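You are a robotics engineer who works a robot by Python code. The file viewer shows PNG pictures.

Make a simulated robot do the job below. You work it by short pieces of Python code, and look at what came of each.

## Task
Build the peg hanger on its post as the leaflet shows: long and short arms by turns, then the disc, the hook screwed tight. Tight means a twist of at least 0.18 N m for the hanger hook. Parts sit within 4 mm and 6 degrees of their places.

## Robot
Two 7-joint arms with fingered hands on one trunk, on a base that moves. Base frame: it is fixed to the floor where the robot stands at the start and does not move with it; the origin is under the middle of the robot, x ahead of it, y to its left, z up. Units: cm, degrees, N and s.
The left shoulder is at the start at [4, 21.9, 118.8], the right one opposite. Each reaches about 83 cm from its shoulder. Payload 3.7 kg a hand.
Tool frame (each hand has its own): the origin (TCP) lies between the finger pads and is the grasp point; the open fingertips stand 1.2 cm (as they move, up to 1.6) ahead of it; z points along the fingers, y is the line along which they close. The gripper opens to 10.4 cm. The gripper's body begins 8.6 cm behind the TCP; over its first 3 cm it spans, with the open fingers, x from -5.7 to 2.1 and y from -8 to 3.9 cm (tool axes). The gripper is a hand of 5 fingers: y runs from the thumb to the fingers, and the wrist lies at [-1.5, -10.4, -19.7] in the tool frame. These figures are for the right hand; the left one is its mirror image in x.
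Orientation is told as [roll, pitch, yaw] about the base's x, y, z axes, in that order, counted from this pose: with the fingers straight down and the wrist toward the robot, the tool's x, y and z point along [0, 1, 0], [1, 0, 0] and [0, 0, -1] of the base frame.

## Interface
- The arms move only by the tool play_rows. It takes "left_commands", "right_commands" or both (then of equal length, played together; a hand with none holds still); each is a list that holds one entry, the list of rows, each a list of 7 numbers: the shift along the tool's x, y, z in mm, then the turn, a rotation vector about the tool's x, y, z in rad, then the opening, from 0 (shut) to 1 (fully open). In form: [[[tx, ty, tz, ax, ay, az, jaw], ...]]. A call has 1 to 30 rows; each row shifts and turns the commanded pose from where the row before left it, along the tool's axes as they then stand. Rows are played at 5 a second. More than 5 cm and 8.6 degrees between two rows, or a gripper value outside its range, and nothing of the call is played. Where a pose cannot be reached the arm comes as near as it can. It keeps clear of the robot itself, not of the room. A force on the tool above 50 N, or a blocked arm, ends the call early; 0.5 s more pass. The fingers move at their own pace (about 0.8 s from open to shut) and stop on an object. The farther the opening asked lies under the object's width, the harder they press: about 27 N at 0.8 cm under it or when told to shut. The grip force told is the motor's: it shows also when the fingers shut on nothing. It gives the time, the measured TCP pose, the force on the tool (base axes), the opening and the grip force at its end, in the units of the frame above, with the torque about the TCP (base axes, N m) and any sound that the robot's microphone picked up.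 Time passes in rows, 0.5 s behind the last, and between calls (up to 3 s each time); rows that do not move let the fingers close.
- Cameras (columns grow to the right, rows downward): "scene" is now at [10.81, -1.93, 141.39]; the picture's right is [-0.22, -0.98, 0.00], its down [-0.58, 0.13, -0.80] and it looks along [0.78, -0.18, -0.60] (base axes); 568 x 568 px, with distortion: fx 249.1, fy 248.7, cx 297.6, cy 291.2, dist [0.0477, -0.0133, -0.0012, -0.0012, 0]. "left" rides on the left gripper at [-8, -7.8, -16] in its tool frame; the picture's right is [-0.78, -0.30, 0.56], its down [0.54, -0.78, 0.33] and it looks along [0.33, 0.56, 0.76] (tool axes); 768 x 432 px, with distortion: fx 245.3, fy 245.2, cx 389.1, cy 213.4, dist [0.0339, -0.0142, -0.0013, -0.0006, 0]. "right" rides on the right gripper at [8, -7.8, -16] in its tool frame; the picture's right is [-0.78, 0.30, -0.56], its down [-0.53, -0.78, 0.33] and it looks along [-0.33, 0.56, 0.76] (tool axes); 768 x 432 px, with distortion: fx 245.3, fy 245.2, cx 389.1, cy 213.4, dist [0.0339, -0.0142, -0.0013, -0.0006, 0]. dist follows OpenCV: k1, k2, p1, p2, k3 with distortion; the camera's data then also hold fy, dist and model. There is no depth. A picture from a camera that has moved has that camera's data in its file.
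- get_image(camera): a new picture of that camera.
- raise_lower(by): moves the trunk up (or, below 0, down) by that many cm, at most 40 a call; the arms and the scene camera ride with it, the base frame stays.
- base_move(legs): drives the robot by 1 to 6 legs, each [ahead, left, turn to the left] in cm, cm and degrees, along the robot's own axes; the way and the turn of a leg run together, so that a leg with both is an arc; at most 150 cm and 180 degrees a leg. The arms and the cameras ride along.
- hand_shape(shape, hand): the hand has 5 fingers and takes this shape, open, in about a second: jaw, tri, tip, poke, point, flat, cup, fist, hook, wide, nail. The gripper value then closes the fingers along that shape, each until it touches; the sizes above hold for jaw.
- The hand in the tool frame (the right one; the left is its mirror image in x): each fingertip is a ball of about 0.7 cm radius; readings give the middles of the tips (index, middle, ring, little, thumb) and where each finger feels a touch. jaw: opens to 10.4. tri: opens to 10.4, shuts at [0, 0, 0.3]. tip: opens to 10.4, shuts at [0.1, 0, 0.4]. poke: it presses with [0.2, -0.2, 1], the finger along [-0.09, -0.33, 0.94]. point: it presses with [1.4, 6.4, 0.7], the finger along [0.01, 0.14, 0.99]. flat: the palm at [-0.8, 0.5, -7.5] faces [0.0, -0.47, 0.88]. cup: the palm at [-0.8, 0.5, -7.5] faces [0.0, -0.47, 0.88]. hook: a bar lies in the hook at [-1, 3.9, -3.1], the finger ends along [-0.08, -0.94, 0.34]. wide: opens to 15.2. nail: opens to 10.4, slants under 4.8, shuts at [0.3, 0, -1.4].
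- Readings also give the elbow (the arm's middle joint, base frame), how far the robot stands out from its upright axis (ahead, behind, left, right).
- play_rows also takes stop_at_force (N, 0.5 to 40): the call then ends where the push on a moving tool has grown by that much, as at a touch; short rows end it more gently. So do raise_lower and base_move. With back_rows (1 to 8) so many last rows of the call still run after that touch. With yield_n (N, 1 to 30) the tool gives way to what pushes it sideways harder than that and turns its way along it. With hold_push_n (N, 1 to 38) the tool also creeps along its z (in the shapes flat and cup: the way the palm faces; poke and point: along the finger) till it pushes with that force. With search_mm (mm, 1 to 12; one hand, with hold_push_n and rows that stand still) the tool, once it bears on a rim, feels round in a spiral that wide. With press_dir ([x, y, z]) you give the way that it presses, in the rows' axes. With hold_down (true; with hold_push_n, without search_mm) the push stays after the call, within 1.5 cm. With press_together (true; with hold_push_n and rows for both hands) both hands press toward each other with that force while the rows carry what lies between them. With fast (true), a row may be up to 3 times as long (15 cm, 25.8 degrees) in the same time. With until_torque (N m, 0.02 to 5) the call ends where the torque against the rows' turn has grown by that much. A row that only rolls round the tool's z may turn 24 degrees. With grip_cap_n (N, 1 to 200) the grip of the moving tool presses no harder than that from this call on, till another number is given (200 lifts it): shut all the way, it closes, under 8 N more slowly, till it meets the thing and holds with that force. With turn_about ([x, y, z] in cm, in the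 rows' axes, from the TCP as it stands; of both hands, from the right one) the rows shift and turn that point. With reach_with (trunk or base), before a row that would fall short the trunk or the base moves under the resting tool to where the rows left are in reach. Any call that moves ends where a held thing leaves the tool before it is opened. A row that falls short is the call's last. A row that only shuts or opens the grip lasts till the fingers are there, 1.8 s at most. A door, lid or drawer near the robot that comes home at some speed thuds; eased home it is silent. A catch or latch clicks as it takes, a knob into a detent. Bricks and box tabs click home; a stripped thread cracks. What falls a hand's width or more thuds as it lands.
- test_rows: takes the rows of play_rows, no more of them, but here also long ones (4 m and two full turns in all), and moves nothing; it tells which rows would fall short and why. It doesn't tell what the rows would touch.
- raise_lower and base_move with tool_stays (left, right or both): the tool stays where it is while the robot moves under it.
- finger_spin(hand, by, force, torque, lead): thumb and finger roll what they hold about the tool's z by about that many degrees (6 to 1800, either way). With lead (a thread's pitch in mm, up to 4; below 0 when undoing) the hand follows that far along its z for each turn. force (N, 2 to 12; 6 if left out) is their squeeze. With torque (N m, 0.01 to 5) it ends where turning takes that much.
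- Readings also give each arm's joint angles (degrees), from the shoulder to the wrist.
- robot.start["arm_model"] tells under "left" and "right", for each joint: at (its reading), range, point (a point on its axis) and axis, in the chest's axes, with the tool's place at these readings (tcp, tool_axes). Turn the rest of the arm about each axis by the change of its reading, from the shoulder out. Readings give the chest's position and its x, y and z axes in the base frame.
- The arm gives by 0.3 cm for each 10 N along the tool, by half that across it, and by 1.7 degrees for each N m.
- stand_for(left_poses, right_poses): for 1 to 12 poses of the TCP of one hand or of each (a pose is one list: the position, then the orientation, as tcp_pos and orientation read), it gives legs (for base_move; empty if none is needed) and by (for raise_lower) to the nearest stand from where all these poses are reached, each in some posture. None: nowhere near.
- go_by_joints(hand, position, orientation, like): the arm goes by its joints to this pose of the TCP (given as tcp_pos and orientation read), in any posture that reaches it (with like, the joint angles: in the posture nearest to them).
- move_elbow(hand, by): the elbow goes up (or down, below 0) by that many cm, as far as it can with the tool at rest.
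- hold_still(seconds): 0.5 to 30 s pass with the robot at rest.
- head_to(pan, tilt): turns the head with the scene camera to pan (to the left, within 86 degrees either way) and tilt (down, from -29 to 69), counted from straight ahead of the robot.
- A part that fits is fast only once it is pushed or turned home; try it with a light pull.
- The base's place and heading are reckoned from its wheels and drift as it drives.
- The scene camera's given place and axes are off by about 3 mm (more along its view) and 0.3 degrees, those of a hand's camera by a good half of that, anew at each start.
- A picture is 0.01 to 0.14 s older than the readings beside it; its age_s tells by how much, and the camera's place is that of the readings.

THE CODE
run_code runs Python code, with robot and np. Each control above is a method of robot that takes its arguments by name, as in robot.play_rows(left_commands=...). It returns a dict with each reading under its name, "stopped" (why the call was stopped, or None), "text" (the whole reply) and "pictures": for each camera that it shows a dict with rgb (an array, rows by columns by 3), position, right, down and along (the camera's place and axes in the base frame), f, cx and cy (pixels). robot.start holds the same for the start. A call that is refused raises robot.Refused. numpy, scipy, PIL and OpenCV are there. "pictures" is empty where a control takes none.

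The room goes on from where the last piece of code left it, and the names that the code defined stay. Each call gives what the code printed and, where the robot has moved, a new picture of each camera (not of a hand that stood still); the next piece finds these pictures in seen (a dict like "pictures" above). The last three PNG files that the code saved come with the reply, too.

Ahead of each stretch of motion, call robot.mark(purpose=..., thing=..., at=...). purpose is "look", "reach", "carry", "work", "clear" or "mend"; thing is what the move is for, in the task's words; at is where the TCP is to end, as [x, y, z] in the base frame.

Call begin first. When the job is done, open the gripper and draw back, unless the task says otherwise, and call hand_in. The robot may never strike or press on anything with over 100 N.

Request:
begin()

```text
The code runs in /workdir/runs/start0.
clock: 0.0
left_tcp_pos: [47.02, 23.27, 123.47]
left_orientation: [-0.1, 0.1, 0.0]
left_contact_force: [-0.3, -0.8, 0.9]
left_ft_torque: [-0.03, -0.02, 0.04]
left_grip_width: 10.35
left_grasp_force: 0.2
left_shape: jaw
left_fingertips: [[-0.6, 5.84, 0.35], [1.1, 5.93, 0.38], [2.8, 5.97, -0.1], [4.29, 5.7, -1.93], [-0.02, -5.9, 0.19]]
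left_joint angles: [104.1, 49.4, -58.8, 104.2, 78.6, -106.2, 49.2]
left_elbow: [24.97, 45.03, 125.19]
right_tcp_pos: [45.34, -24.13, 118.03]
right_orientation: [0.0, 0.0, 0.0]
right_contact_force: [-0.8, 0.0, -0.2]
right_ft_torque: [0.02, 0.0, 0.02]
right_grip_width: 10.34
right_grasp_force: 0.1
right_shape: jaw
right_fingertips: [[0.52, 5.74, 0.34], [-1.08, 5.98, 0.38], [-2.86, 5.86, 0.05], [-4.35, 5.62, -1.9], [0.02, -5.78, 0.22]]
right_joint angles: [89.2, 52.9, -48.5, 115.0, -106.5, 107.4, -128.5]
right_elbow: [24.27, -46.36, 119.72]
trunk travel left (down, up): [-42.5, 4.6]
robot x, y, heading: [0.18, 0.26, -0.2]
stands out: [54.6, 32.6, 52.6, 54.1]
chest position: [0.3, -0.04, 118.87]
chest axes: [[1.0, 0.0, -0.0022], [0.0, 1.0, 0.0001], [0.0022, -0.0001, 1.0]]
head pan, tilt: [-12.7, 36.6]
at 0 s; pictures: scene, right, left
```

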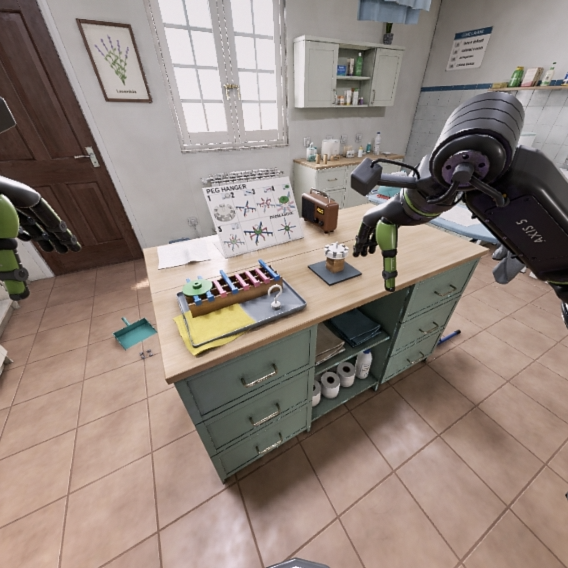

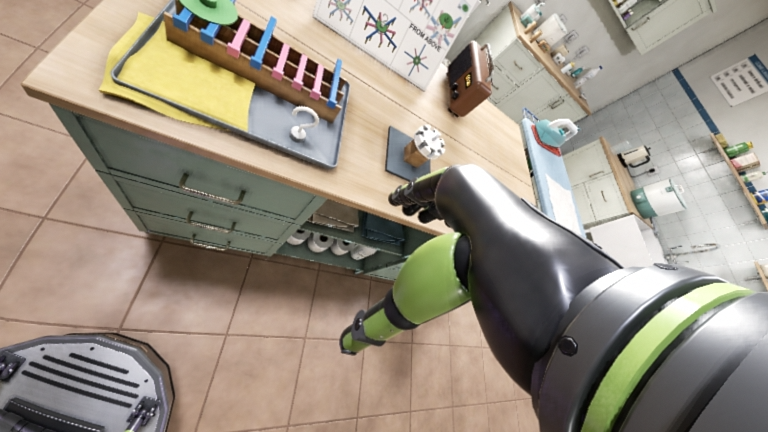

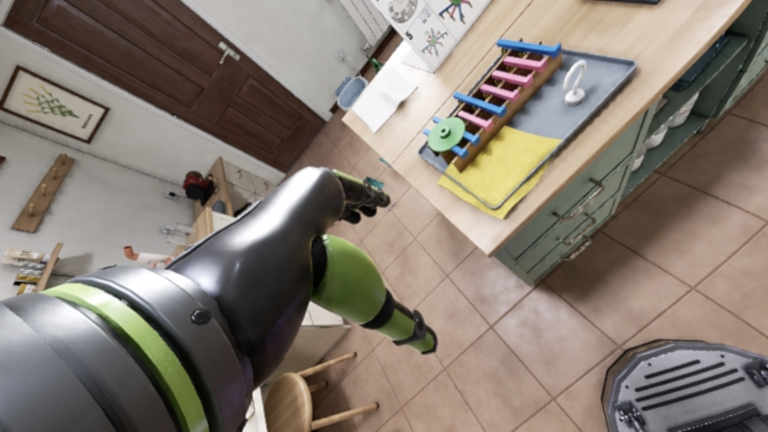

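```python
import numpy as np, cv2
from PIL import Image
print(robot.start.keys())
P=robot.start['pictures']
for k,v in P.items():
    print(k,{a:(b if a!='rgb' else b.shape) for a,b in v.items()})
def crop(pic,box,s,name):
    im=Image.fromarray(pic['rgb']).crop(box)
    im=im.resize((im.width*s,im.height*s),Image.LANCZOS); im.save(name)
crop(P['scene'],(190,160,320,270),8,'a.png')
crop(P['scene'],(160,220,380,370),5,'b.png')
crop(P['right'],(90,0,500,200),3,'c.png')
print(robot.start['arm_model'])
```

```text
dict_keys(['stopped', 'text', 'clock', 'left_tcp_pos', 'left_orientation', 'left_contact_force', 'left_ft_torque', 'left_grip_width', 'left_grasp_force', 'left_shape', 'left_fingertips', 'left_joint angles', 'left_elbow', 'right_tcp_pos', 'right_orientation', 'right_contact_force', 'right_ft_torque', 'right_grip_width', 'right_grasp_force', 'right_shape', 'right_fingertips', 'right_joint angles', 'right_elbow', 'trunk travel left (down, up)', 'robot x, y, heading', 'stands out', 'chest position', 'chest axes', 'head pan, tilt', 'pictures', 'arm_model'])
scene {'position': array([ 10.81,  -1.93, 141.39]), 'right': array([-2.206e-01, -9.754e-01,  4.000e-04]), 'down': array([-0.5826,  0.1314, -0.802 ]), 'along': array([ 0.7822, -0.1771, -0.5973]), 'f': 249.1, 'cx': 297.6, 'cy': 291.2, 'fy': 248.7, 'dist': array([ 0.0477, -0.0133, -0.0012, -0.0012,  0.    ]), 'model': 'radial', 'age_s': 0.038, 'rgb': (568, 568, 3)}
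right {'position': array([ 37.73, -16.05, 134.04]), 'right': array([ 0.2957, -0.7764,  0.5565]), 'down': array([-0.778 , -0.5338, -0.3314]), 'along': array([ 0.5543, -0.335 , -0.7619]), 'f': 245.3, 'cx': 389.1, 'cy': 213.4, 'fy': 245.2, 'dist': array([ 0.0339, -0.0142, -0.0013, -0.0006,  0.    ]), 'model': 'radial', 'age_s': 0.027, 'rgb': (432, 768, 3)}
left {'position': array([ 39.11,  15.41, 139.61]), 'right': array([-0.2969, -0.7773, -0.5547]), 'down': array([-0.778 ,  0.5337, -0.3316]), 'along': array([ 0.5538,  0.3331, -0.7631]), 'f': 245.3, 'cx': 389.1, 'cy': 213.4, 'fy': 245.2, 'dist': array([ 0.0339, -0.0142, -0.0013, -0.0006,  0.    ]), 'model': 'radial', 'age_s': 0.044, 'rgb': (432, 768, 3)}
{'left': {'at': [104.13, 49.38, -58.8, 104.18, 78.6, -106.2, 49.16], 'range': [[-66.0, 170.0], [-23.0, 147.0], [-147.0, 147.0], [2.0, 144.0], [-164.0, 164.0], [-115.0, 115.0], [-172.0, 172.0]], 'point': [[3.74, 15.07, 0.07], [3.74, 21.92, 0.07], [9.75, 29.15, 1.59], [24.76, 44.89, 6.47], [29.34, 39.29, 12.75], [35.95, 24.84, 24.75], [39.27, 24.83, 20.37]], 'axis': [[0.0, -1.0, 0.0001], [-0.2462, 0.0001, 0.9692], [-0.631, -0.7591, -0.1602], [0.5917, -0.3373, -0.7322], [-0.332, 0.7257, -0.6026], [-0.6032, -0.6545, -0.4559], [-0.6039, 0.0013, 0.7971]], 'slides': [False, False, False, False, False, False, False], 'tcp': [46.45, 23.31, 5.05], 'tool_axes': [[0.0003, 1.0, -0.0014], [1.0, -0.0003, 0.0026], [0.0026, -0.0014, -1.0]]}, 'right': {'at': [89.2, 52.85, -48.48, 114.97, -106.45, 107.41, -128.54], 'range': [[-66.0, 170.0], [-23.0, 147.0], [-147.0, 147.0], [2.0, 144.0], [-164.0, 164.0], [-115.0, 115.0], [-172.0, 172.0]], 'point': [[3.74, -15.05, 0.07], [3.74, -21.91, 0.07], [9.49, -29.49, 0.0], [24.11, -46.29, 1.16], [28.46, -40.35, 7.3], [34.29, -25.49, 19.19], [37.62, -25.5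, 14.81]], 'axis': [[0.0, -1.0, 0.0001], [-0.0118, -0.0001, -0.9999], [0.6038, -0.7971, -0.0071], [-0.5195, -0.4002, 0.7549], [0.2931, 0.7464, 0.5975], [-0.6226, 0.6232, -0.4732], [0.6047, -0.0007, -0.7965]], 'slides': [False, False, False, False, False, False, False], 'tcp': [44.81, -24.01, -0.5], 'tool_axes': [[0.0006, 1.0, -0.0005], [1.0, -0.0006, 0.0036], [0.0036, -0.0005, -1.0]]}}
at 0 s; pictures: a.png, b.png, c.png
```

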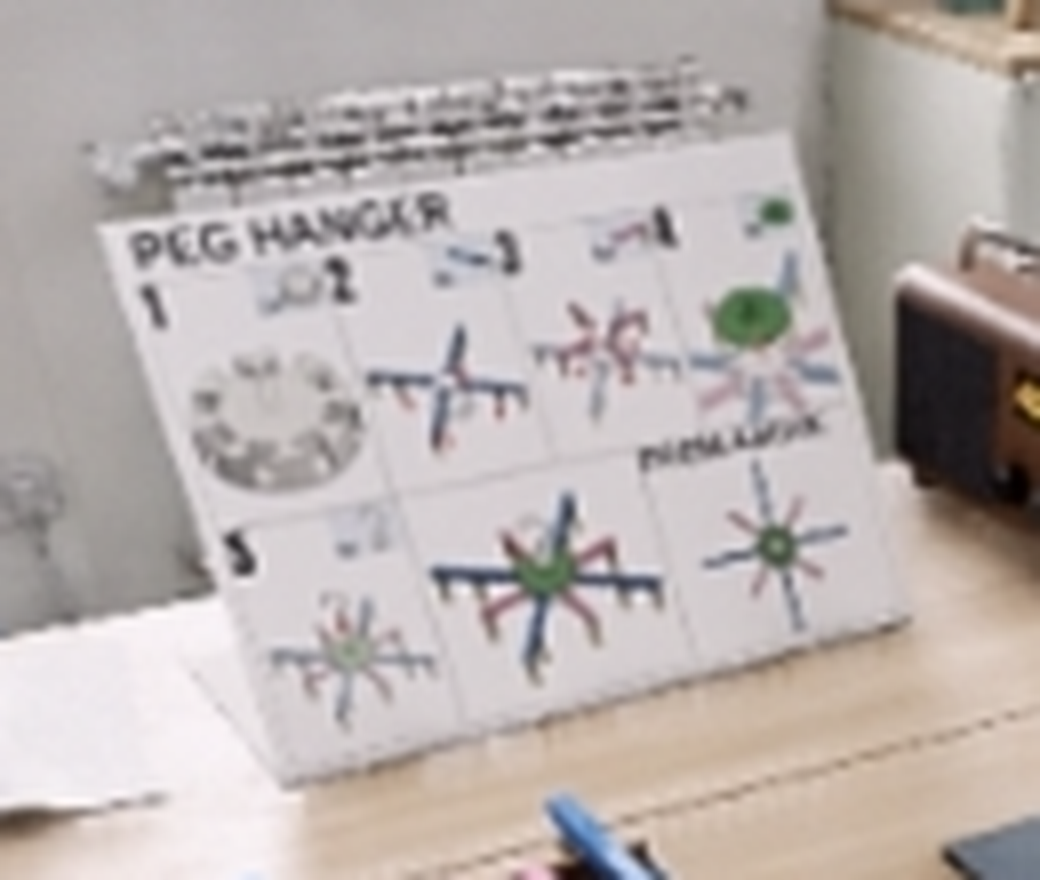

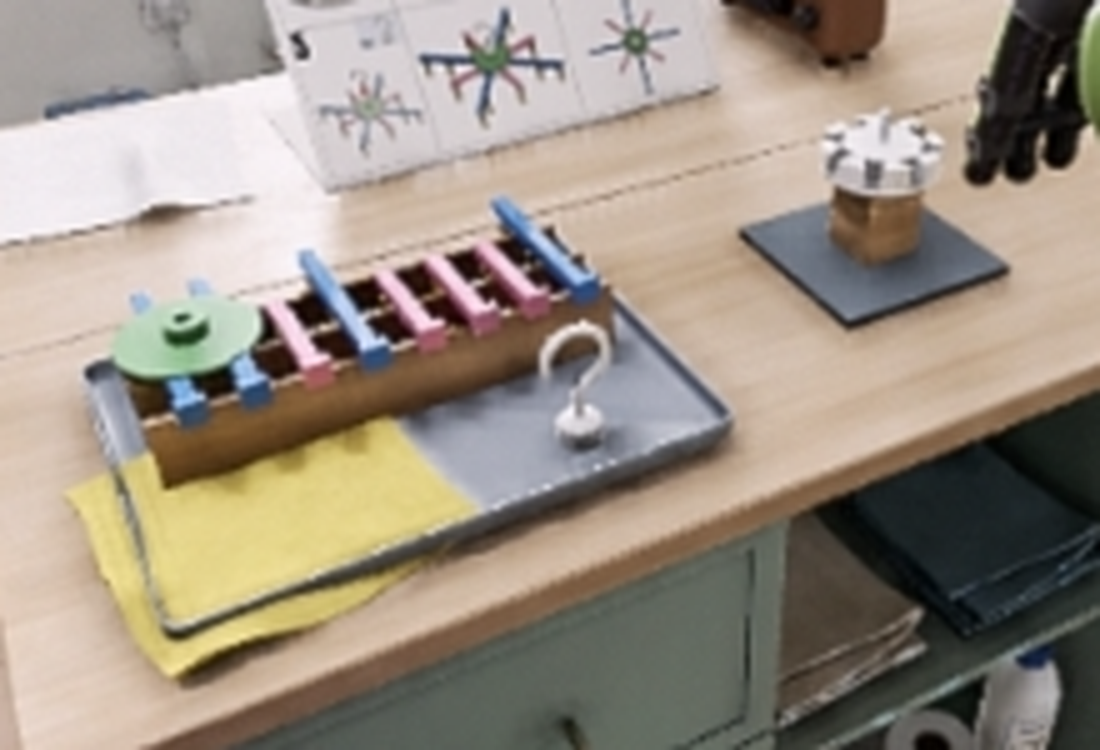

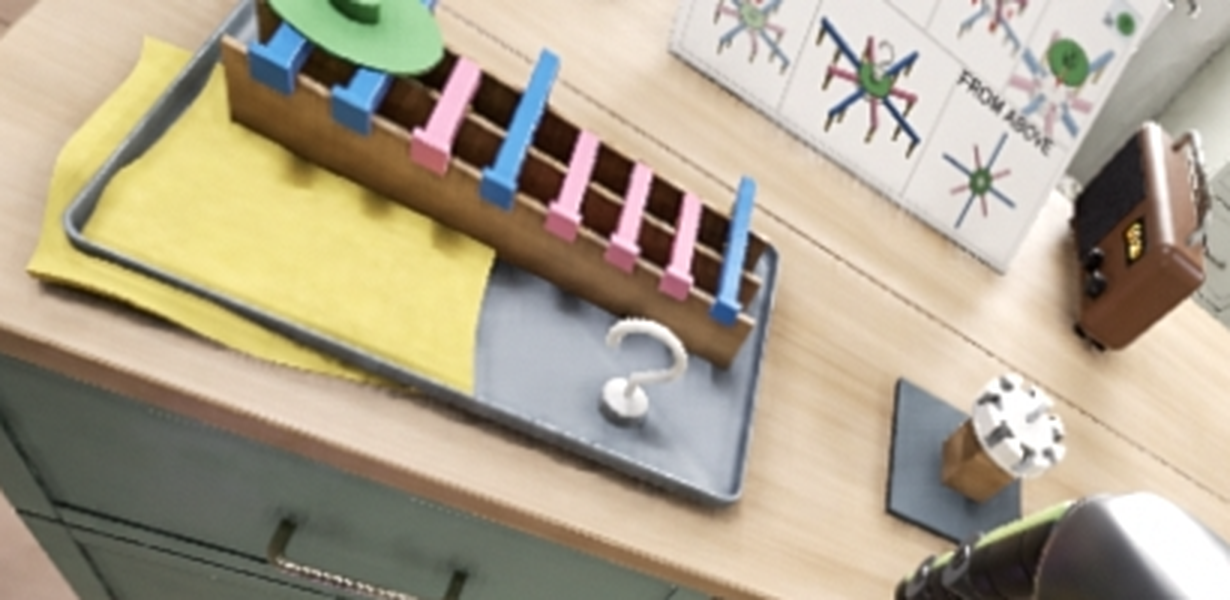

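```python
from scipy.spatial.transform import Rotation as Rot
def Kd(pic):
    return np.array([[pic['f'],0,pic['cx']],[0,pic.get('fy',pic['f']),pic['cy']],[0,0,1.]]),np.array(pic['dist'],float)
def camR(pic): return np.array([pic['right'],pic['down'],pic['along']],float).T
def ray(pic,uv):
    K,d=Kd(pic)
    p=cv2.undistortPointsIter(np.array([[uv]],float),K,d,None,None,(3,100,1e-9))[0,0]
    v=camR(pic)@np.array([p[0],p[1],1.]); return np.array(pic['position'],float),v/np.linalg.norm(v)
def proj(pic,X):
    K,d=Kd(pic); X=np.atleast_2d(np.array(X,float))
    Xc=(X-np.array(pic['position']))@camR(pic)
    return cv2.projectPoints(Xc,np.zeros(3),np.zeros(3),K,d)[0][:,0]
def onz(pic,uv,z):
    o,v=ray(pic,uv); return o+v*(z-o[2])/v[2]
def tri(obs):
    A=np.zeros((3,3));b=np.zeros(3)
    for pic,uv in obs:
        o,v=ray(pic,uv); M=np.eye(3)-np.outer(v,v); A+=M;b+=M@o
    X=np.linalg.solve(A,b)
    return X.round(2),[np.round(proj(pic,X)[0]-uv,1) for pic,uv in obs]
def zoom(pic,box,s,name,step=10,pts=None,polys=None):
    x0,y0,x1,y1=box
    M=np.array([[s,0,-(x0-0.5)*s-0.5],[0,s,-(y0-0.5)*s-0.5]],float)
    im=cv2.warpAffine(pic['rgb'],M,((x1-x0)*s,(y1-y0)*s),flags=cv2.INTER_CUBIC)
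    im=np.ascontiguousarray(im)
    f=lambda u,v:(int(round((u-x0+0.5)*s-0.5)),int(round((v-y0+0.5)*s-0.5)))
    if step:
      for u in range(-(-x0//step)*step,x1,step):
        a=f(u,y0)[0]; cv2.line(im,(a,0),(a,8),(255,0,0),1); cv2.putText(im,str(u),(a-12,20),0,0.4,(255,0,0),1)
        for v in range(-(-y0//step)*step,y1,step): cv2.circle(im,f(u,v),1,(255,0,0),-1)
      for v in range(-(-y0//step)*step,y1,step):
        a=f(x0,v)[1]; cv2.line(im,(0,a),(8,a),(255,0,0),1); cv2.putText(im,str(v),(10,a+4),0,0.4,(255,0,0),1)
    if pts is not None:
        for p in proj(pic,pts): cv2.drawMarker(im,f(*p),(0,200,0),cv2.MARKER_CROSS,9,1)
    if polys is not None:
        for pl in polys:
            q=np.array([f(*p) for p in proj(pic,pl)],np.int32); cv2.polylines(im,[q],False,(0,200,0),1,cv2.LINE_AA)
    Image.fromarray(im).save(name)
S0,R0,L0=P['scene'],P['right'],P['left']
zoom(S0,(170,230,370,350),6,'a.png')
zoom(R0,(150,0,460,190),4,'b.png')
zoom(L0,(400,0,680,220),4,'c.png')
```

```text
at 0 s; pictures: a.png, b.png, c.png
```

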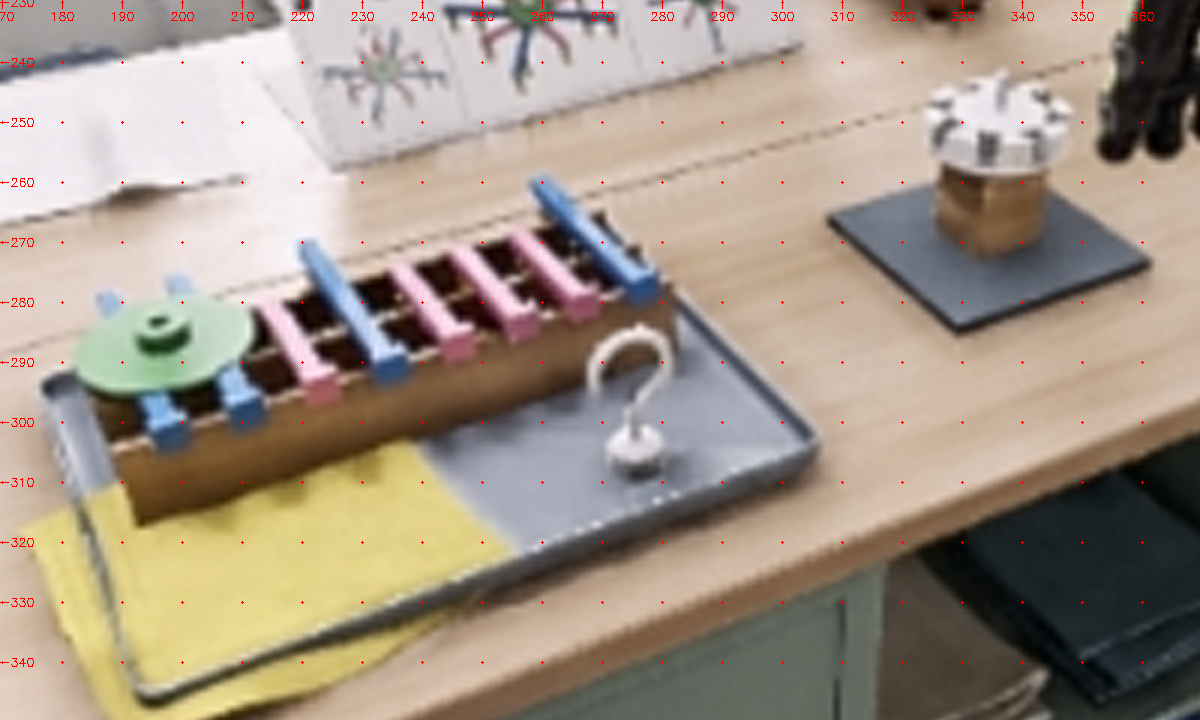

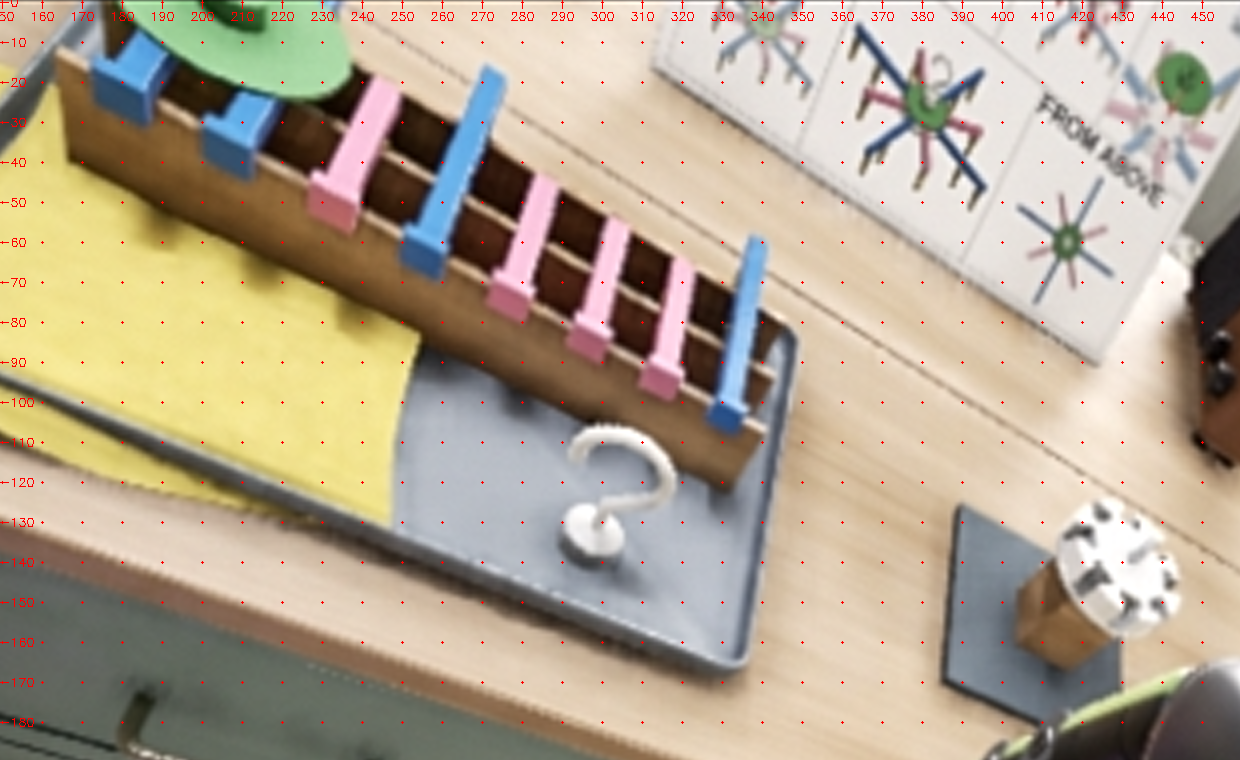

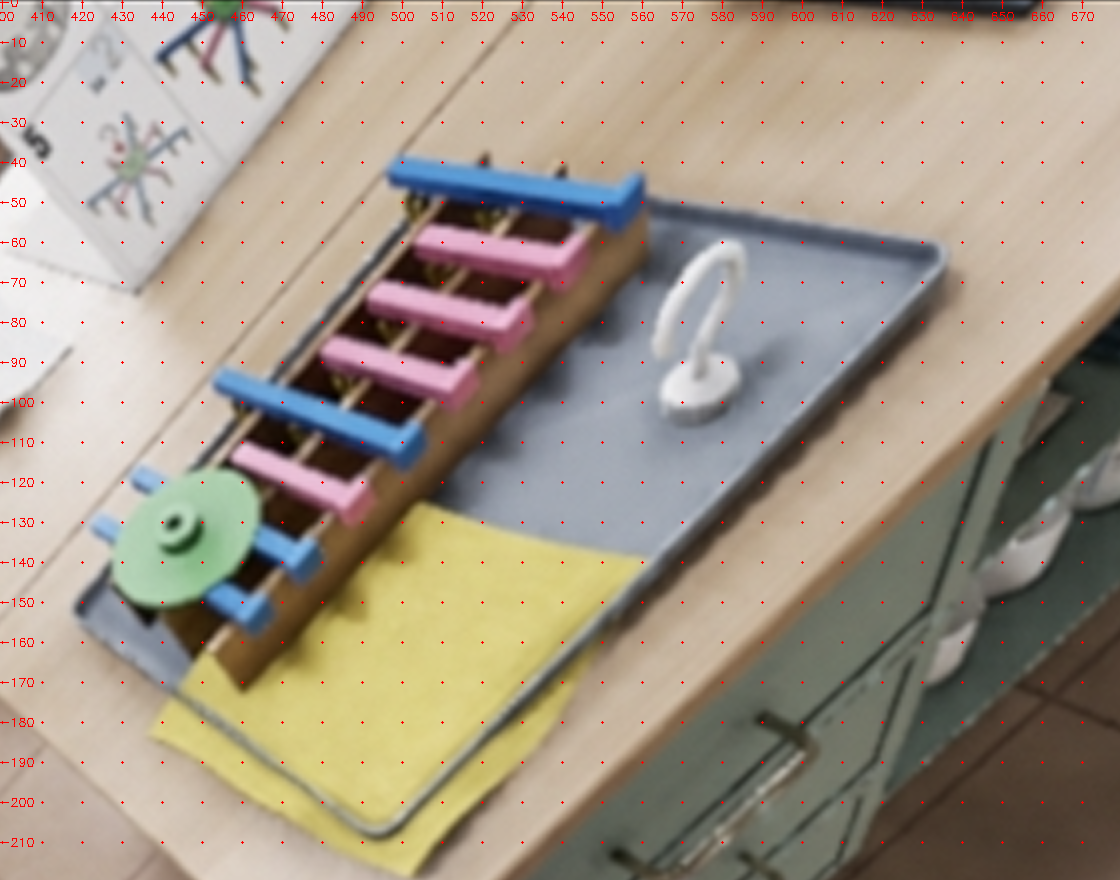

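```python
print('hub top',tri([(S0,(336.3,248.5)),(R0,(429.5,139.5))]))
print('stud top',tri([(S0,(336.5,242.5)),(R0,(436,137.5))]))
print('plate corner',tri([(S0,(307.5,266)),(R0,(389.3,125.5))]))
print('plate corner',tri([(S0,(329.5,284)),(R0,(385.5,169.5))]))
print('hook base',tri([(S0,(275.5,303)),(R0,(298.5,131.5)),(L0,(574.5,94))]))
print('hook top',tri([(S0,(275.5,284.5)),(R0,(303,107)),(L0,(581,61))]))
print('disc boss',tri([(S0,(196.3,283.3)),(L0,(443,130.3))]))
print('arm8 far',tri([(S0,(259.5,259.5)),(R0,(339,59)),(L0,(498,40.5))]))
print('arm8 near',tri([(S0,(276.5,276)),(R0,(331.7,101)),(L0,(557,47))]))
print('arm4 far',tri([(S0,(220.7,270)),(R0,(273,17)),(L0,(454.5,93.5))]))
print('arm4 near',tri([(S0,(234.5,288.5)),(R0,(255.7,59)),(L0,(502,108))]))
print('arm1 near',tri([(S0,(197.5,299.5)),(R0,(180,18.5)),(L0,(463,150))]))
print('tray corner',tri([(S0,(305.5,303.5)),(R0,(334.5,165)),(L0,(635.5,63))]))
print('tray corner',tri([(S0,(194,345)),(L0,(494,207))]))
print('table corner',tri([(S0,(166,379)),(R0,(22,86)),(L0,(489,254))]))
print('leaflet',tri([(S0,(225.5,258)),(R0,(312,17)),(L0,(433.5,73))]))
print('leaflet',tri([(S0,(303.5,237.5)),(R0,(424,90))]))
print('rack foot',tri([(S0,(192.5,317)),(R0,(166.5,39.5)),(L0,(460,172))]))
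```

```text
hub top (array([ 90.32, -34.95,  98.19]), [array([0.3, 0.1]), array([-0.1, -0.4])])
stud top (array([ 87.65, -34.16, 101.81]), [array([1.5, 0.5]), array([-0.9, -2.3])])
plate corner (array([100.95, -26.93,  85.34]), [array([0.4, 0.3]), array([-0.1, -0.7])])
plate corner (array([ 83.01, -30.81,  87.49]), [array([0.6, 0.2]), array([-0.4, -0.8])])
hook base (array([74.24, -9.22, 89.31]), [array([ 1.1, -0.1]), array([-1.7, -0.1]), array([-1.3, -0.5])])
hook top (array([72.22, -8.97, 98.37]), [array([-0.2, -0.6]), array([0.6, 0.3]), array([0. , 1.5])])
disc boss (array([80.9 , 14.62, 96.43]), [array([ 0.4, -0.4]), array([-0.2,  0.8])])
arm8 far (array([96.11, -6.65, 93.91]), [array([ 1. , -0.1]), array([-1.4, -0.2]), array([-1. , -0.3])])
arm8 near (array([ 82.02, -11.12,  94.74]), [array([ 1.3, -0.2]), array([-1.7, -0.4]), array([-1.3, -0. ])])
arm4 far (array([91.65,  7.59, 93.78]), [array([ 1.3, -0.1]), array([-2.1,  0.1]), array([-1.3, -0.5])])
arm4 near (array([77.7 ,  2.94, 94.79]), [array([ 1.5, -0.3]), array([-2.1, -0.1]), array([-1.5,  0.1])])
arm1 near (array([74.71, 13.74, 94.55]), [array([ 1.9, -0.3]), array([-2.2, -0.6]), array([-1.5,  0.5])])
tray corner (array([ 72.72, -18.99,  88.74]), [array([ 1. , -0.6]), array([-1.8,  0.7]), array([-1.7, -0.5])])
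tray corner (array([61.73, 15.02, 89.2 ]), [array([ 0.7, -0.6]), array([-0.5,  1.1])])
table corner (array([54.82, 21.24, 86.04]), [array([ 2.3, -1. ]), array([-2.4,  0.5]), array([-1.8,  0.7])])
leaflet (array([113.38,   7.09,  86.6 ]), [array([1.3, 0.3]), array([-1.2, -1. ]), array([-0.9, -0.2])])
leaflet (array([137.04, -33.99,  81.86]), [array([0.1, 0.2]), array([ 0.1, -0.4])])
rack foot (array([75.15, 16.85, 87.63]), [array([ 1.7, -0.2]), array([-2. , -0.7]), array([-1.2,  0.3])])
at 0 s; pictures: none, as the robot has not moved
```

```python
for uv in [(166,379),(233,350),(300,323),(370,295),(440,267),(487,248)]:
    print(uv,onz(S0,uv,86.5).round(1))
print('base front', [onz(R0,uv,z).round(1) for uv in [(172,380),(150,345),(100,335)] for z in (20,30)])
zoom(S0,(140,220,500,500),3,'a.png',step=20)
AM=robot.start['arm_model']
R00=np.array([[0,1,0],[1,0,0],[0,0,-1.]]).T
def ori2R(o): return Rot.from_euler('xyz',o,degrees=True).as_matrix()@R00
def R2ori(R): return Rot.from_matrix(R@R00.T).as_euler('xyz',degrees=True)
def rod(a,t):
    K=np.array([[0,-a[2],a[1]],[a[2],0,-a[0]],[-a[1],a[0],0]]); return np.eye(3)+np.sin(t)*K+(1-np.cos(t))*K@K
AMn={h:dict(at=np.array(AM[h]['at']),ax=np.array([np.array(a)/np.linalg.norm(a) for a in AM[h]['axis']]),pt=np.array(AM[h]['point']),tcp=np.array(AM[h]['tcp']),R=np.array(AM[h]['tool_axes']).T,rg=np.array(AM[h]['range'])) for h in AM}
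def fk(h,q,jac=False):
    m=AMn[h]; R=np.eye(3); t=np.zeros(3); ax=[];pt=[]
    for i in range(7):
        a=R@m['ax'][i]; p=R@m['pt'][i]+t; ax.append(a); pt.append(p)
        Q=rod(a,np.radians(q[i]-m['at'][i])); R=Q@R; t=Q@(t-p)+p
    P_=R@m['tcp']+t; Rt=R@m['R']
    if jac:
        ax=np.array(ax);pt=np.array(pt)
        return P_,Rt,np.vstack([np.cross(ax,P_-pt).T,ax.T]),pt
    return P_,Rt
def ik(h,p,R,q0,margin=3,it=80):
    m=AMn[h]; q=np.array(q0,float); lo=m['rg'][:,0]+margin; hi=m['rg'][:,1]-margin; q=np.clip(q,lo,hi)
    W=np.array([1,1,1,20,20,20.])
    for k in range(it):
        P_,Rt,J,pt=fk(h,q,True)
        e=np.r_[p-P_,Rot.from_matrix(R@Rt.T).as_rotvec()]*W
        if np.linalg.norm(e)<0.02: break
        J=J*W[:,None]; free=np.ones(7,bool)
        for _ in range(3):
            Jf=J*free; dq=np.degrees(Jf.T@np.linalg.solve(Jf@Jf.T+1.0*np.eye(6),e))
            bad=((q<=lo+1e-6)&(dq<0))|((q>=hi-1e-6)&(dq>0))
            if not bad.any(): break
            free&=~bad
        s=np.abs(dq).max(); 
        if s>15: dq*=15/s
        q=np.clip(q+dq,lo,hi)
    return q,np.linalg.norm(e),pt
rng=np.random.default_rng(0)
def sols(h,p,R,n=12,margin=3):
    m=AMn[h]; out=[]
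    for k in range(n):
        q0=m['at'] if k==0 else rng.uniform(m['rg'][:,0],m['rg'][:,1])
        q,e,pt=ik(h,p,R,q0,margin)
        if e<0.1: out.append((q,pt))
    return out
import time; t=time.time()
for pos in [(50,-20),(50,0),(55,20),(45,-20),(42,0)]:
    print(pos,[(y,len(sols('right',np.array([pos[0],pos[1],97-123.]),ori2R([0,0,y]),8))) for y in range(-180,180,30)])
print(time.time()-t)
```

```text
(166, 379) [54.3 21.5 86.5]
(233, 350) [59.8  5.4 86.5]
(300, 323) [ 66.2 -15.2  86.5]
(370, 295) [ 74.7 -43.2  86.5]
(440, 267) [ 86.1 -80.   86.5]
(487, 248) [  96.1 -112.1   86.5]
base front [array([ 20.5, -17.5,  20. ]), array([ 22. , -17.3,  30. ]), array([27. , -6.4, 20. ]), array([27.9, -7.2, 30. ]), array([25.5,  5.9, 20. ]), array([26.6,  4. , 30. ])]
(50, -20) [(-180, 4), (-150, 1), (-120, 2), (-90, 2), (-60, 4), (-30, 2), (0, 3), (30, 4), (60, 3), (90, 3), (120, 5), (150, 3)]
(50, 0) [(-180, 0), (-150, 0), (-120, 3), (-90, 5), (-60, 3), (-30, 3), (0, 4), (30, 2), (60, 2), (90, 0), (120, 3), (150, 1)]
(55, 20) [(-180, 0), (-150, 0), (-120, 0), (-90, 0), (-60, 0), (-30, 0), (0, 0), (30, 4), (60, 1), (90, 0), (120, 0), (150, 0)]
(45, -20) [(-180, 2), (-150, 2), (-120, 4), (-90, 3), (-60, 5), (-30, 6), (0, 3), (30, 4), (60, 3), (90, 6), (120, 2), (150, 2)]
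(42, 0) [(-180, 2), (-150, 3), (-120, 2), (-90, 2), (-60, 6), (-30, 4), (0, 5), (30, 5), (60, 6), (90, 6), (120, 1), (150, 2)]
21.5797336101532
at 0 s; pictures: a.png
```

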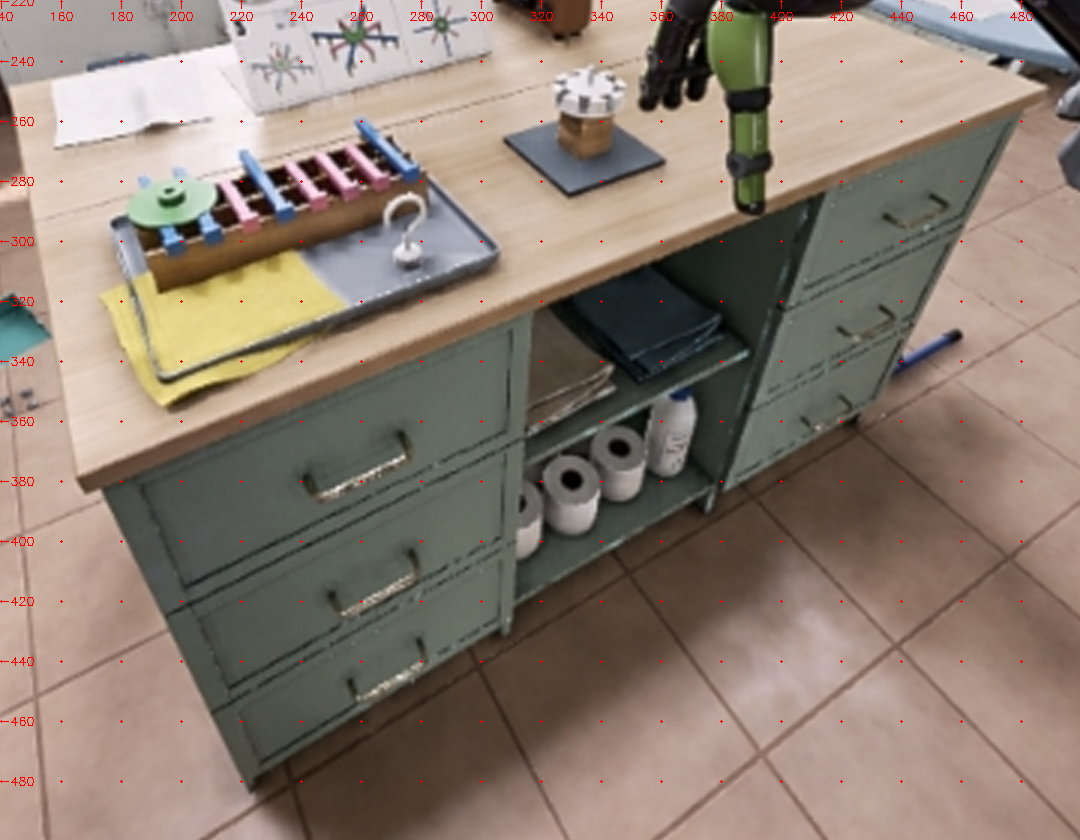

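```python
def ortho(pic,c,z,half,res,name=None,ang=0):
    # top view: picture up = +x (turned by ang), left = +y
    n=int(2*half/res); g=(np.arange(n)+0.5)*res-half
    A,B=np.meshgrid(-g,-g,indexing='ij')
    ca,sa=np.cos(np.radians(ang)),np.sin(np.radians(ang))
    X=np.stack([c[0]+ca*A-sa*B,c[1]+sa*A+ca*B,np.full_like(A,z)],-1).reshape(-1,3)
    uv=proj(pic,X).reshape(n,n,2).astype(np.float32)
    im=cv2.remap(pic['rgb'],uv[...,0],uv[...,1],cv2.INTER_CUBIC)
    if name: Image.fromarray(im).save(name)
    return im
a=ortho(S0,(90.3,-35),98.2,8,0.03,ang=17.4); b=ortho(R0,(90.3,-35),98.2,8,0.03,ang=17.4)
Image.fromarray(np.hstack([a,b])).save('a.png')
def rows_between(poses,p0,R0_,jaw=1.0):
    out=[];p=np.array(p0,float);R=R0_
    for (pp,RR) in poses:
        d=R.T@(np.array(pp)-p)*10; r=Rot.from_matrix(R.T@RR).as_rotvec()
        out.append([*d,*r,jaw]); p=np.array(pp,float);R=RR
    return [list(map(float,r)) for r in out]
pr=robot.start['right_tcp_pos'];Rr=ori2R(robot.start['right_orientation'])
poses=[((50,-20,100),ori2R([0,0,y])) for y in range(0,271,30)]
r=robot.test_rows(right_commands=[rows_between(poses,pr,Rr)]); print(r['text'])
poses=[((50,-20,100),ori2R([0,0,y])) for y in range(0,-271,-30)]
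r=robot.test_rows(right_commands=[rows_between(poses,pr,Rr)]); print(r['text']); print(r.keys())
```

```text
right hand would fall short: row 3, 4, 5, 6, 7, 8, 9 (row 3: joint 7 at its end (1 is at the shoulder); short by 0.0 cm and 18.0 degrees; another posture of the arm reaches the last pose; with reach_with the robot looks for a place from which the rows are in reach)
right fingertips at the last pose, as now bent (base frame): [[50.5, -25.7, 99.8], [48.8, -25.8, 99.7], [47.1, -25.8, 100.1], [45.6, -25.6, 102.0], [49.9, -14.0, 99.9]]
every row is in reach
right fingertips at the last pose, as now bent (base frame): [[49.3, -14.1, 99.8], [51.0, -14.0, 99.7], [52.7, -14.0, 100.1], [54.2, -14.2, 102.0], [49.9, -25.8, 99.9]]
dict_keys(['stopped', 'text', 'every row is in reach', 'right fingertips at the last pose, as now bent (base frame)', 'pictures'])
at 0 s; pictures: scene, a.png
```

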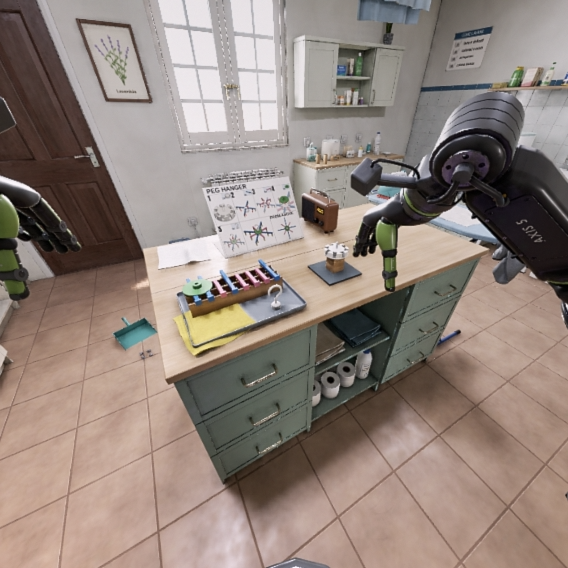

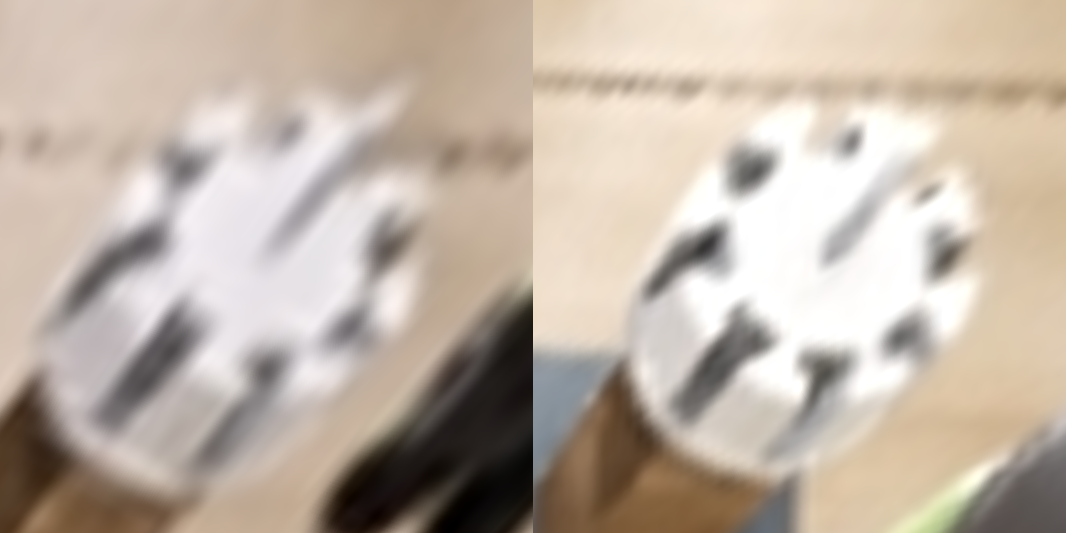

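```python
pl=robot.start['left_tcp_pos'];Rl=ori2R(robot.start['left_orientation'])
def path_rows(poses,p0,R0_,jaw=1.0,maxang=60):
    return rows_between(poses,p0,R0_,jaw)
def test_cycle(u0,v0,vr,th,dz=0):
    hub=np.array([75.1-u0,-61.1-v0]); rk=np.array([79.5-u0,vr-v0])
    tgt=hub+7.5*np.array([np.cos(np.radians(th)),np.sin(np.radians(th))])
    poses=[((*rk,102-dz),ori2R([0,0,-90])),((*rk,94-dz),ori2R([0,0,-90])),((*rk,105-dz),ori2R([0,0,-90]))]
    for s in (0.33,0.66,1): poses.append(((*(rk+(tgt-rk)*s),105-dz),ori2R([0,0,-90+th*s])))
    poses.append(((*tgt,97-dz),ori2R([0,0,-90+th])))
    r=robot.test_rows(left_commands=[rows_between(poses,pl,Rl)])
    return r['text'].split('\n')[0][:170]
for v0 in (-52,-58):
    print('v0',v0)
    for th in (0,45,90,135,180,225,-45,-90,-135,-180):
        print(th,test_cycle(25,v0,-21 if th else -10,th))
```

```text
v0 -52
0 every row is in reach
45 every row is in reach
90 every row is in reach
135 every row is in reach
180 left hand would fall short: row 6, 7 (row 6: the arm would meet the other arm; short by 1.5 cm and 7.0 degrees; another posture of the arm reaches the last pose; with rea
225 left hand would fall short: row 6, 7 (row 6: joint 2, 6 at its end (1 is at the shoulder); short by 8.1 cm and 40.0 degrees; no clear posture reaches the last pose from h
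-45 left hand would fall short: row 6, 7 (row 6: the arm is stretched; short by 10.6 cm and 11.0 degrees; no clear posture reaches the last pose from here; it does with the b
-90 left hand would fall short: row 6, 7 (row 6: joint 6 at its end (1 is at the shoulder); short by 14.6 cm and 28.0 degrees; no clear posture reaches the last pose from her
-135 left hand would fall short: row 6, 7 (row 6: joint 5, 6 at its end (1 is at the shoulder); short by 12.9 cm and 38.0 degrees; no clear posture reaches the last pose from 
-180 left hand would fall short: row 6, 7 (row 6: joint 6, 7 at its end (1 is at the shoulder); short by 9.6 cm and 41.0 degrees; another posture of the arm reaches the last p
v0 -58
0 left hand would fall short: row 1, 2, 3, 4 (row 1: the arm is stretched; short by 2.5 cm and 7.0 degrees; another posture of the arm reaches the last pose; with reach_wit
45 every row is in reach
90 every row is in reach
135 every row is in reach
180 every row is in reach
225 left hand would fall short: row 6, 7 (row 6: the arm would meet the robot's body; short by 4.0 cm and 19.0 degrees; no clear posture reaches the last pose from here; it d
-45 left hand would fall short: row 6, 7 (row 6: joint 4 at its end (1 is at the shoulder); short by 6.7 cm and 7.0 degrees; no clear posture reaches the last pose from here;
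-90 left hand would fall short: row 6, 7 (row 6: joint 6 at its end (1 is at the shoulder); short by 10.8 cm and 20.0 degrees; no clear posture reaches the last pose from her
-135 left hand would fall short: row 6, 7 (row 6: the arm would meet the robot's body; short by 6.0 cm and 17.0 degrees; no clear posture reaches the last pose from here; it d
-180 left hand would fall short: row 6, 7 (row 6: joint 6, 7 at its end (1 is at the shoulder); short by 8.6 cm and 37.0 degrees; another posture of the arm reaches the last p
at 0 s; pictures: scene
```

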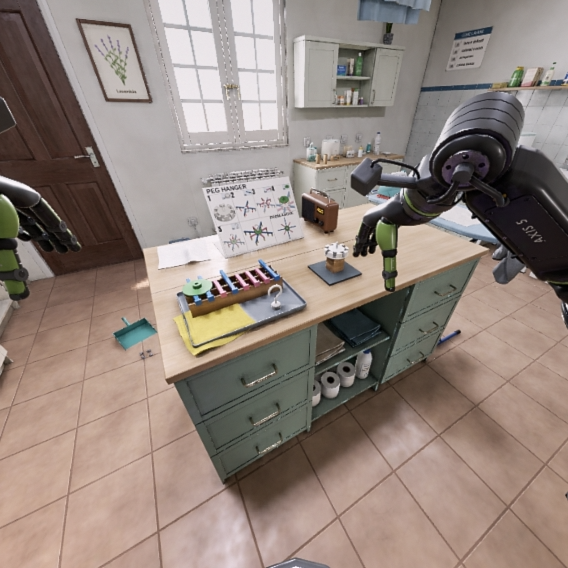

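```python
TA=np.radians(17.4); Uv=np.array([np.cos(TA),np.sin(TA),0]); Vv=np.array([-np.sin(TA),np.cos(TA),0]); Zv=np.array([0,0,1.])
def T(u,v,z): return u*Uv+v*Vv+z*Zv
def toT(p): p=np.array(p,float); return np.stack([p@Uv,p@Vv,p@Zv],-1)
last=dict(robot.start)
def upd(r,show=True):
    global last
    for k,v in r.items():
        if k not in('pictures','text'): last[k]=v
    if show: print(r['text'])
    return r
def leg_to(xy,head):
    x,y,h=last['robot x, y, heading']; th=np.radians(head-h); c,s=np.cos(np.radians(h)),np.sin(np.radians(h))
    d=np.array([[c,s],[-s,c]])@(np.array(xy[:2])-[x,y])
    if abs(th)>1e-4:
        V=np.array([[np.sin(th),-(1-np.cos(th))],[1-np.cos(th),np.sin(th)]])/th; d=np.linalg.solve(V,d)
    return [float(d[0]),float(d[1]),float(head-h)]
leg=leg_to(T(24,-24,0),17.4); print(leg)
robot.mark(purpose='reach',thing='disc',at=[80.9,14.6,96.5])
r=upd(robot.base_move(legs=[leg]))
```

```text
[27.279411067435493, -20.355918275669307, 17.599999999999998]
clock: 2.8
left_tcp_pos: [66.8, 21.26, 123.58]
left_orientation: [0.0, 0.2, 17.5]
left_contact_force: [0.4, 0.4, 0.8]
left_ft_torque: [0.0, -0.04, 0.02]
left_grip_width: 10.35
left_grasp_force: 0.0
left_shape: jaw
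left_fingertips: [[-0.6, 5.84, 0.35], [1.1, 5.93, 0.38], [2.8, 5.97, -0.1], [4.29, 5.7, -1.93], [-0.02, -5.9, 0.19]]
left_joint angles: [104.1, 49.3, -58.8, 104.1, 78.6, -106.2, 49.1]
left_elbow: [39.39, 35.25, 125.08]
right_tcp_pos: [79.51, -24.3, 117.96]
right_orientation: [0.1, 0.0, 17.5]
right_contact_force: [-0.1, 0.3, -0.2]
right_ft_torque: [0.01, 0.0, 0.0]
right_grip_width: 10.34
right_grasp_force: 0.1
right_shape: jaw
right_fingertips: [[0.52, 5.74, 0.34], [-1.08, 5.98, 0.38], [-2.86, 5.86, 0.05], [-4.35, 5.62, -1.9], [0.02, -5.78, 0.22]]
right_joint angles: [89.2, 52.8, -48.5, 114.9, -106.4, 107.4, -128.6]
right_elbow: [66.13, -51.64, 120.21]
trunk travel left (down, up): [-42.5, 4.6]
robot x, y, heading: [29.06, -15.32, 17.3]
stands out: [54.7, 32.6, 52.5, 54.1]
chest position: [29.26, -15.05, 118.8]
chest axes: [[0.9535, 0.3014, -0.0026], [-0.3014, 0.9535, 0.0003], [0.0026, 0.0005, 1.0]]
head pan, tilt: [-12.7, 36.6]
at 3 s; pictures: scene, right, left
```

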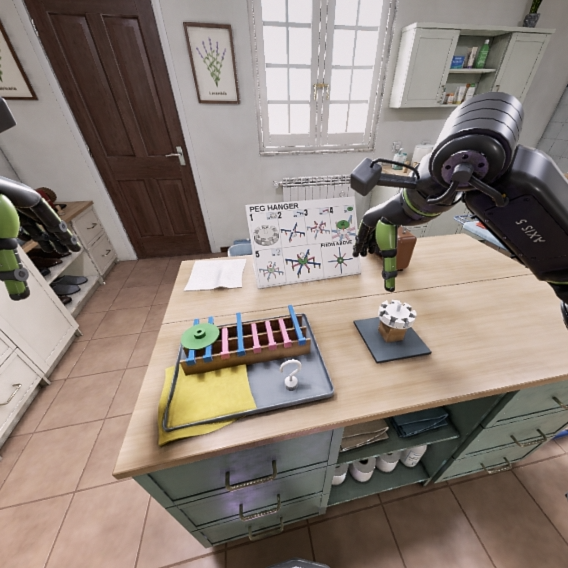

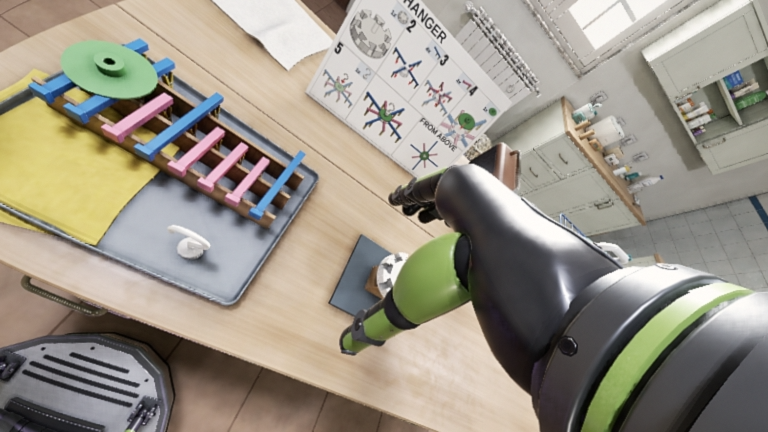

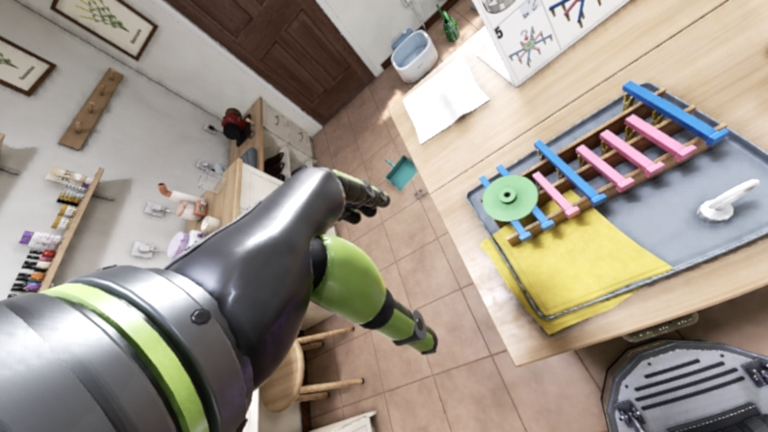

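```python
def grab(cam,n=6):
    ps=[robot.get_image(camera=cam) for _ in range(n)]
    ps=[p['pictures'][cam] if 'pictures' in p else p for p in ps]
    out=dict(ps[-1]); out['rgb']=np.mean([p['rgb'].astype(np.float32) for p in ps],0).round().astype(np.uint8)
    return out
t=time.time()
S1,R1,L1=grab('scene'),grab('right'),grab('left'); print(time.time()-t)
for p in (S1,R1,L1): print(p['position'],p['right'],p['along'])
# rectify the leaflet
def rect(pic,quad,w,h):
    H=cv2.getPerspectiveTransform(np.float32([[0,0],[w,0],[w,h],[0,h]]),np.float32(quad))
    return cv2.warpPerspective(pic['rgb'],H,(w,h),flags=cv2.INTER_LANCZOS4|cv2.WARP_INVERSE_MAP)
Image.fromarray(np.vstack([rect(R1,[(372,-35),(515,108),(425,186),(304,92)],1000,680),rect(S1,[(246,204),(356,195),(363,274),(257,289)],1000,680)])).save('a.png')
zoom(R1,(20,20,330,280),4,'b.png')
zoom(L1,(460,70,768,260),4,'c.png')
```

```text
13.568361759185791
[ 39.97 -13.72 141.38] [ 8.370e-02 -9.965e-01  3.000e-04] [ 0.799   0.0669 -0.5976]
[ 69.83 -19.03 134.01] [ 0.5171 -0.6506  0.5563] [ 0.6289 -0.1521 -0.7625]
[ 61.88  11.35 139.66] [-0.0498 -0.8297 -0.556 ] [ 0.4267  0.4856 -0.7629]
at 3 s; pictures: a.png, b.png, c.png
```

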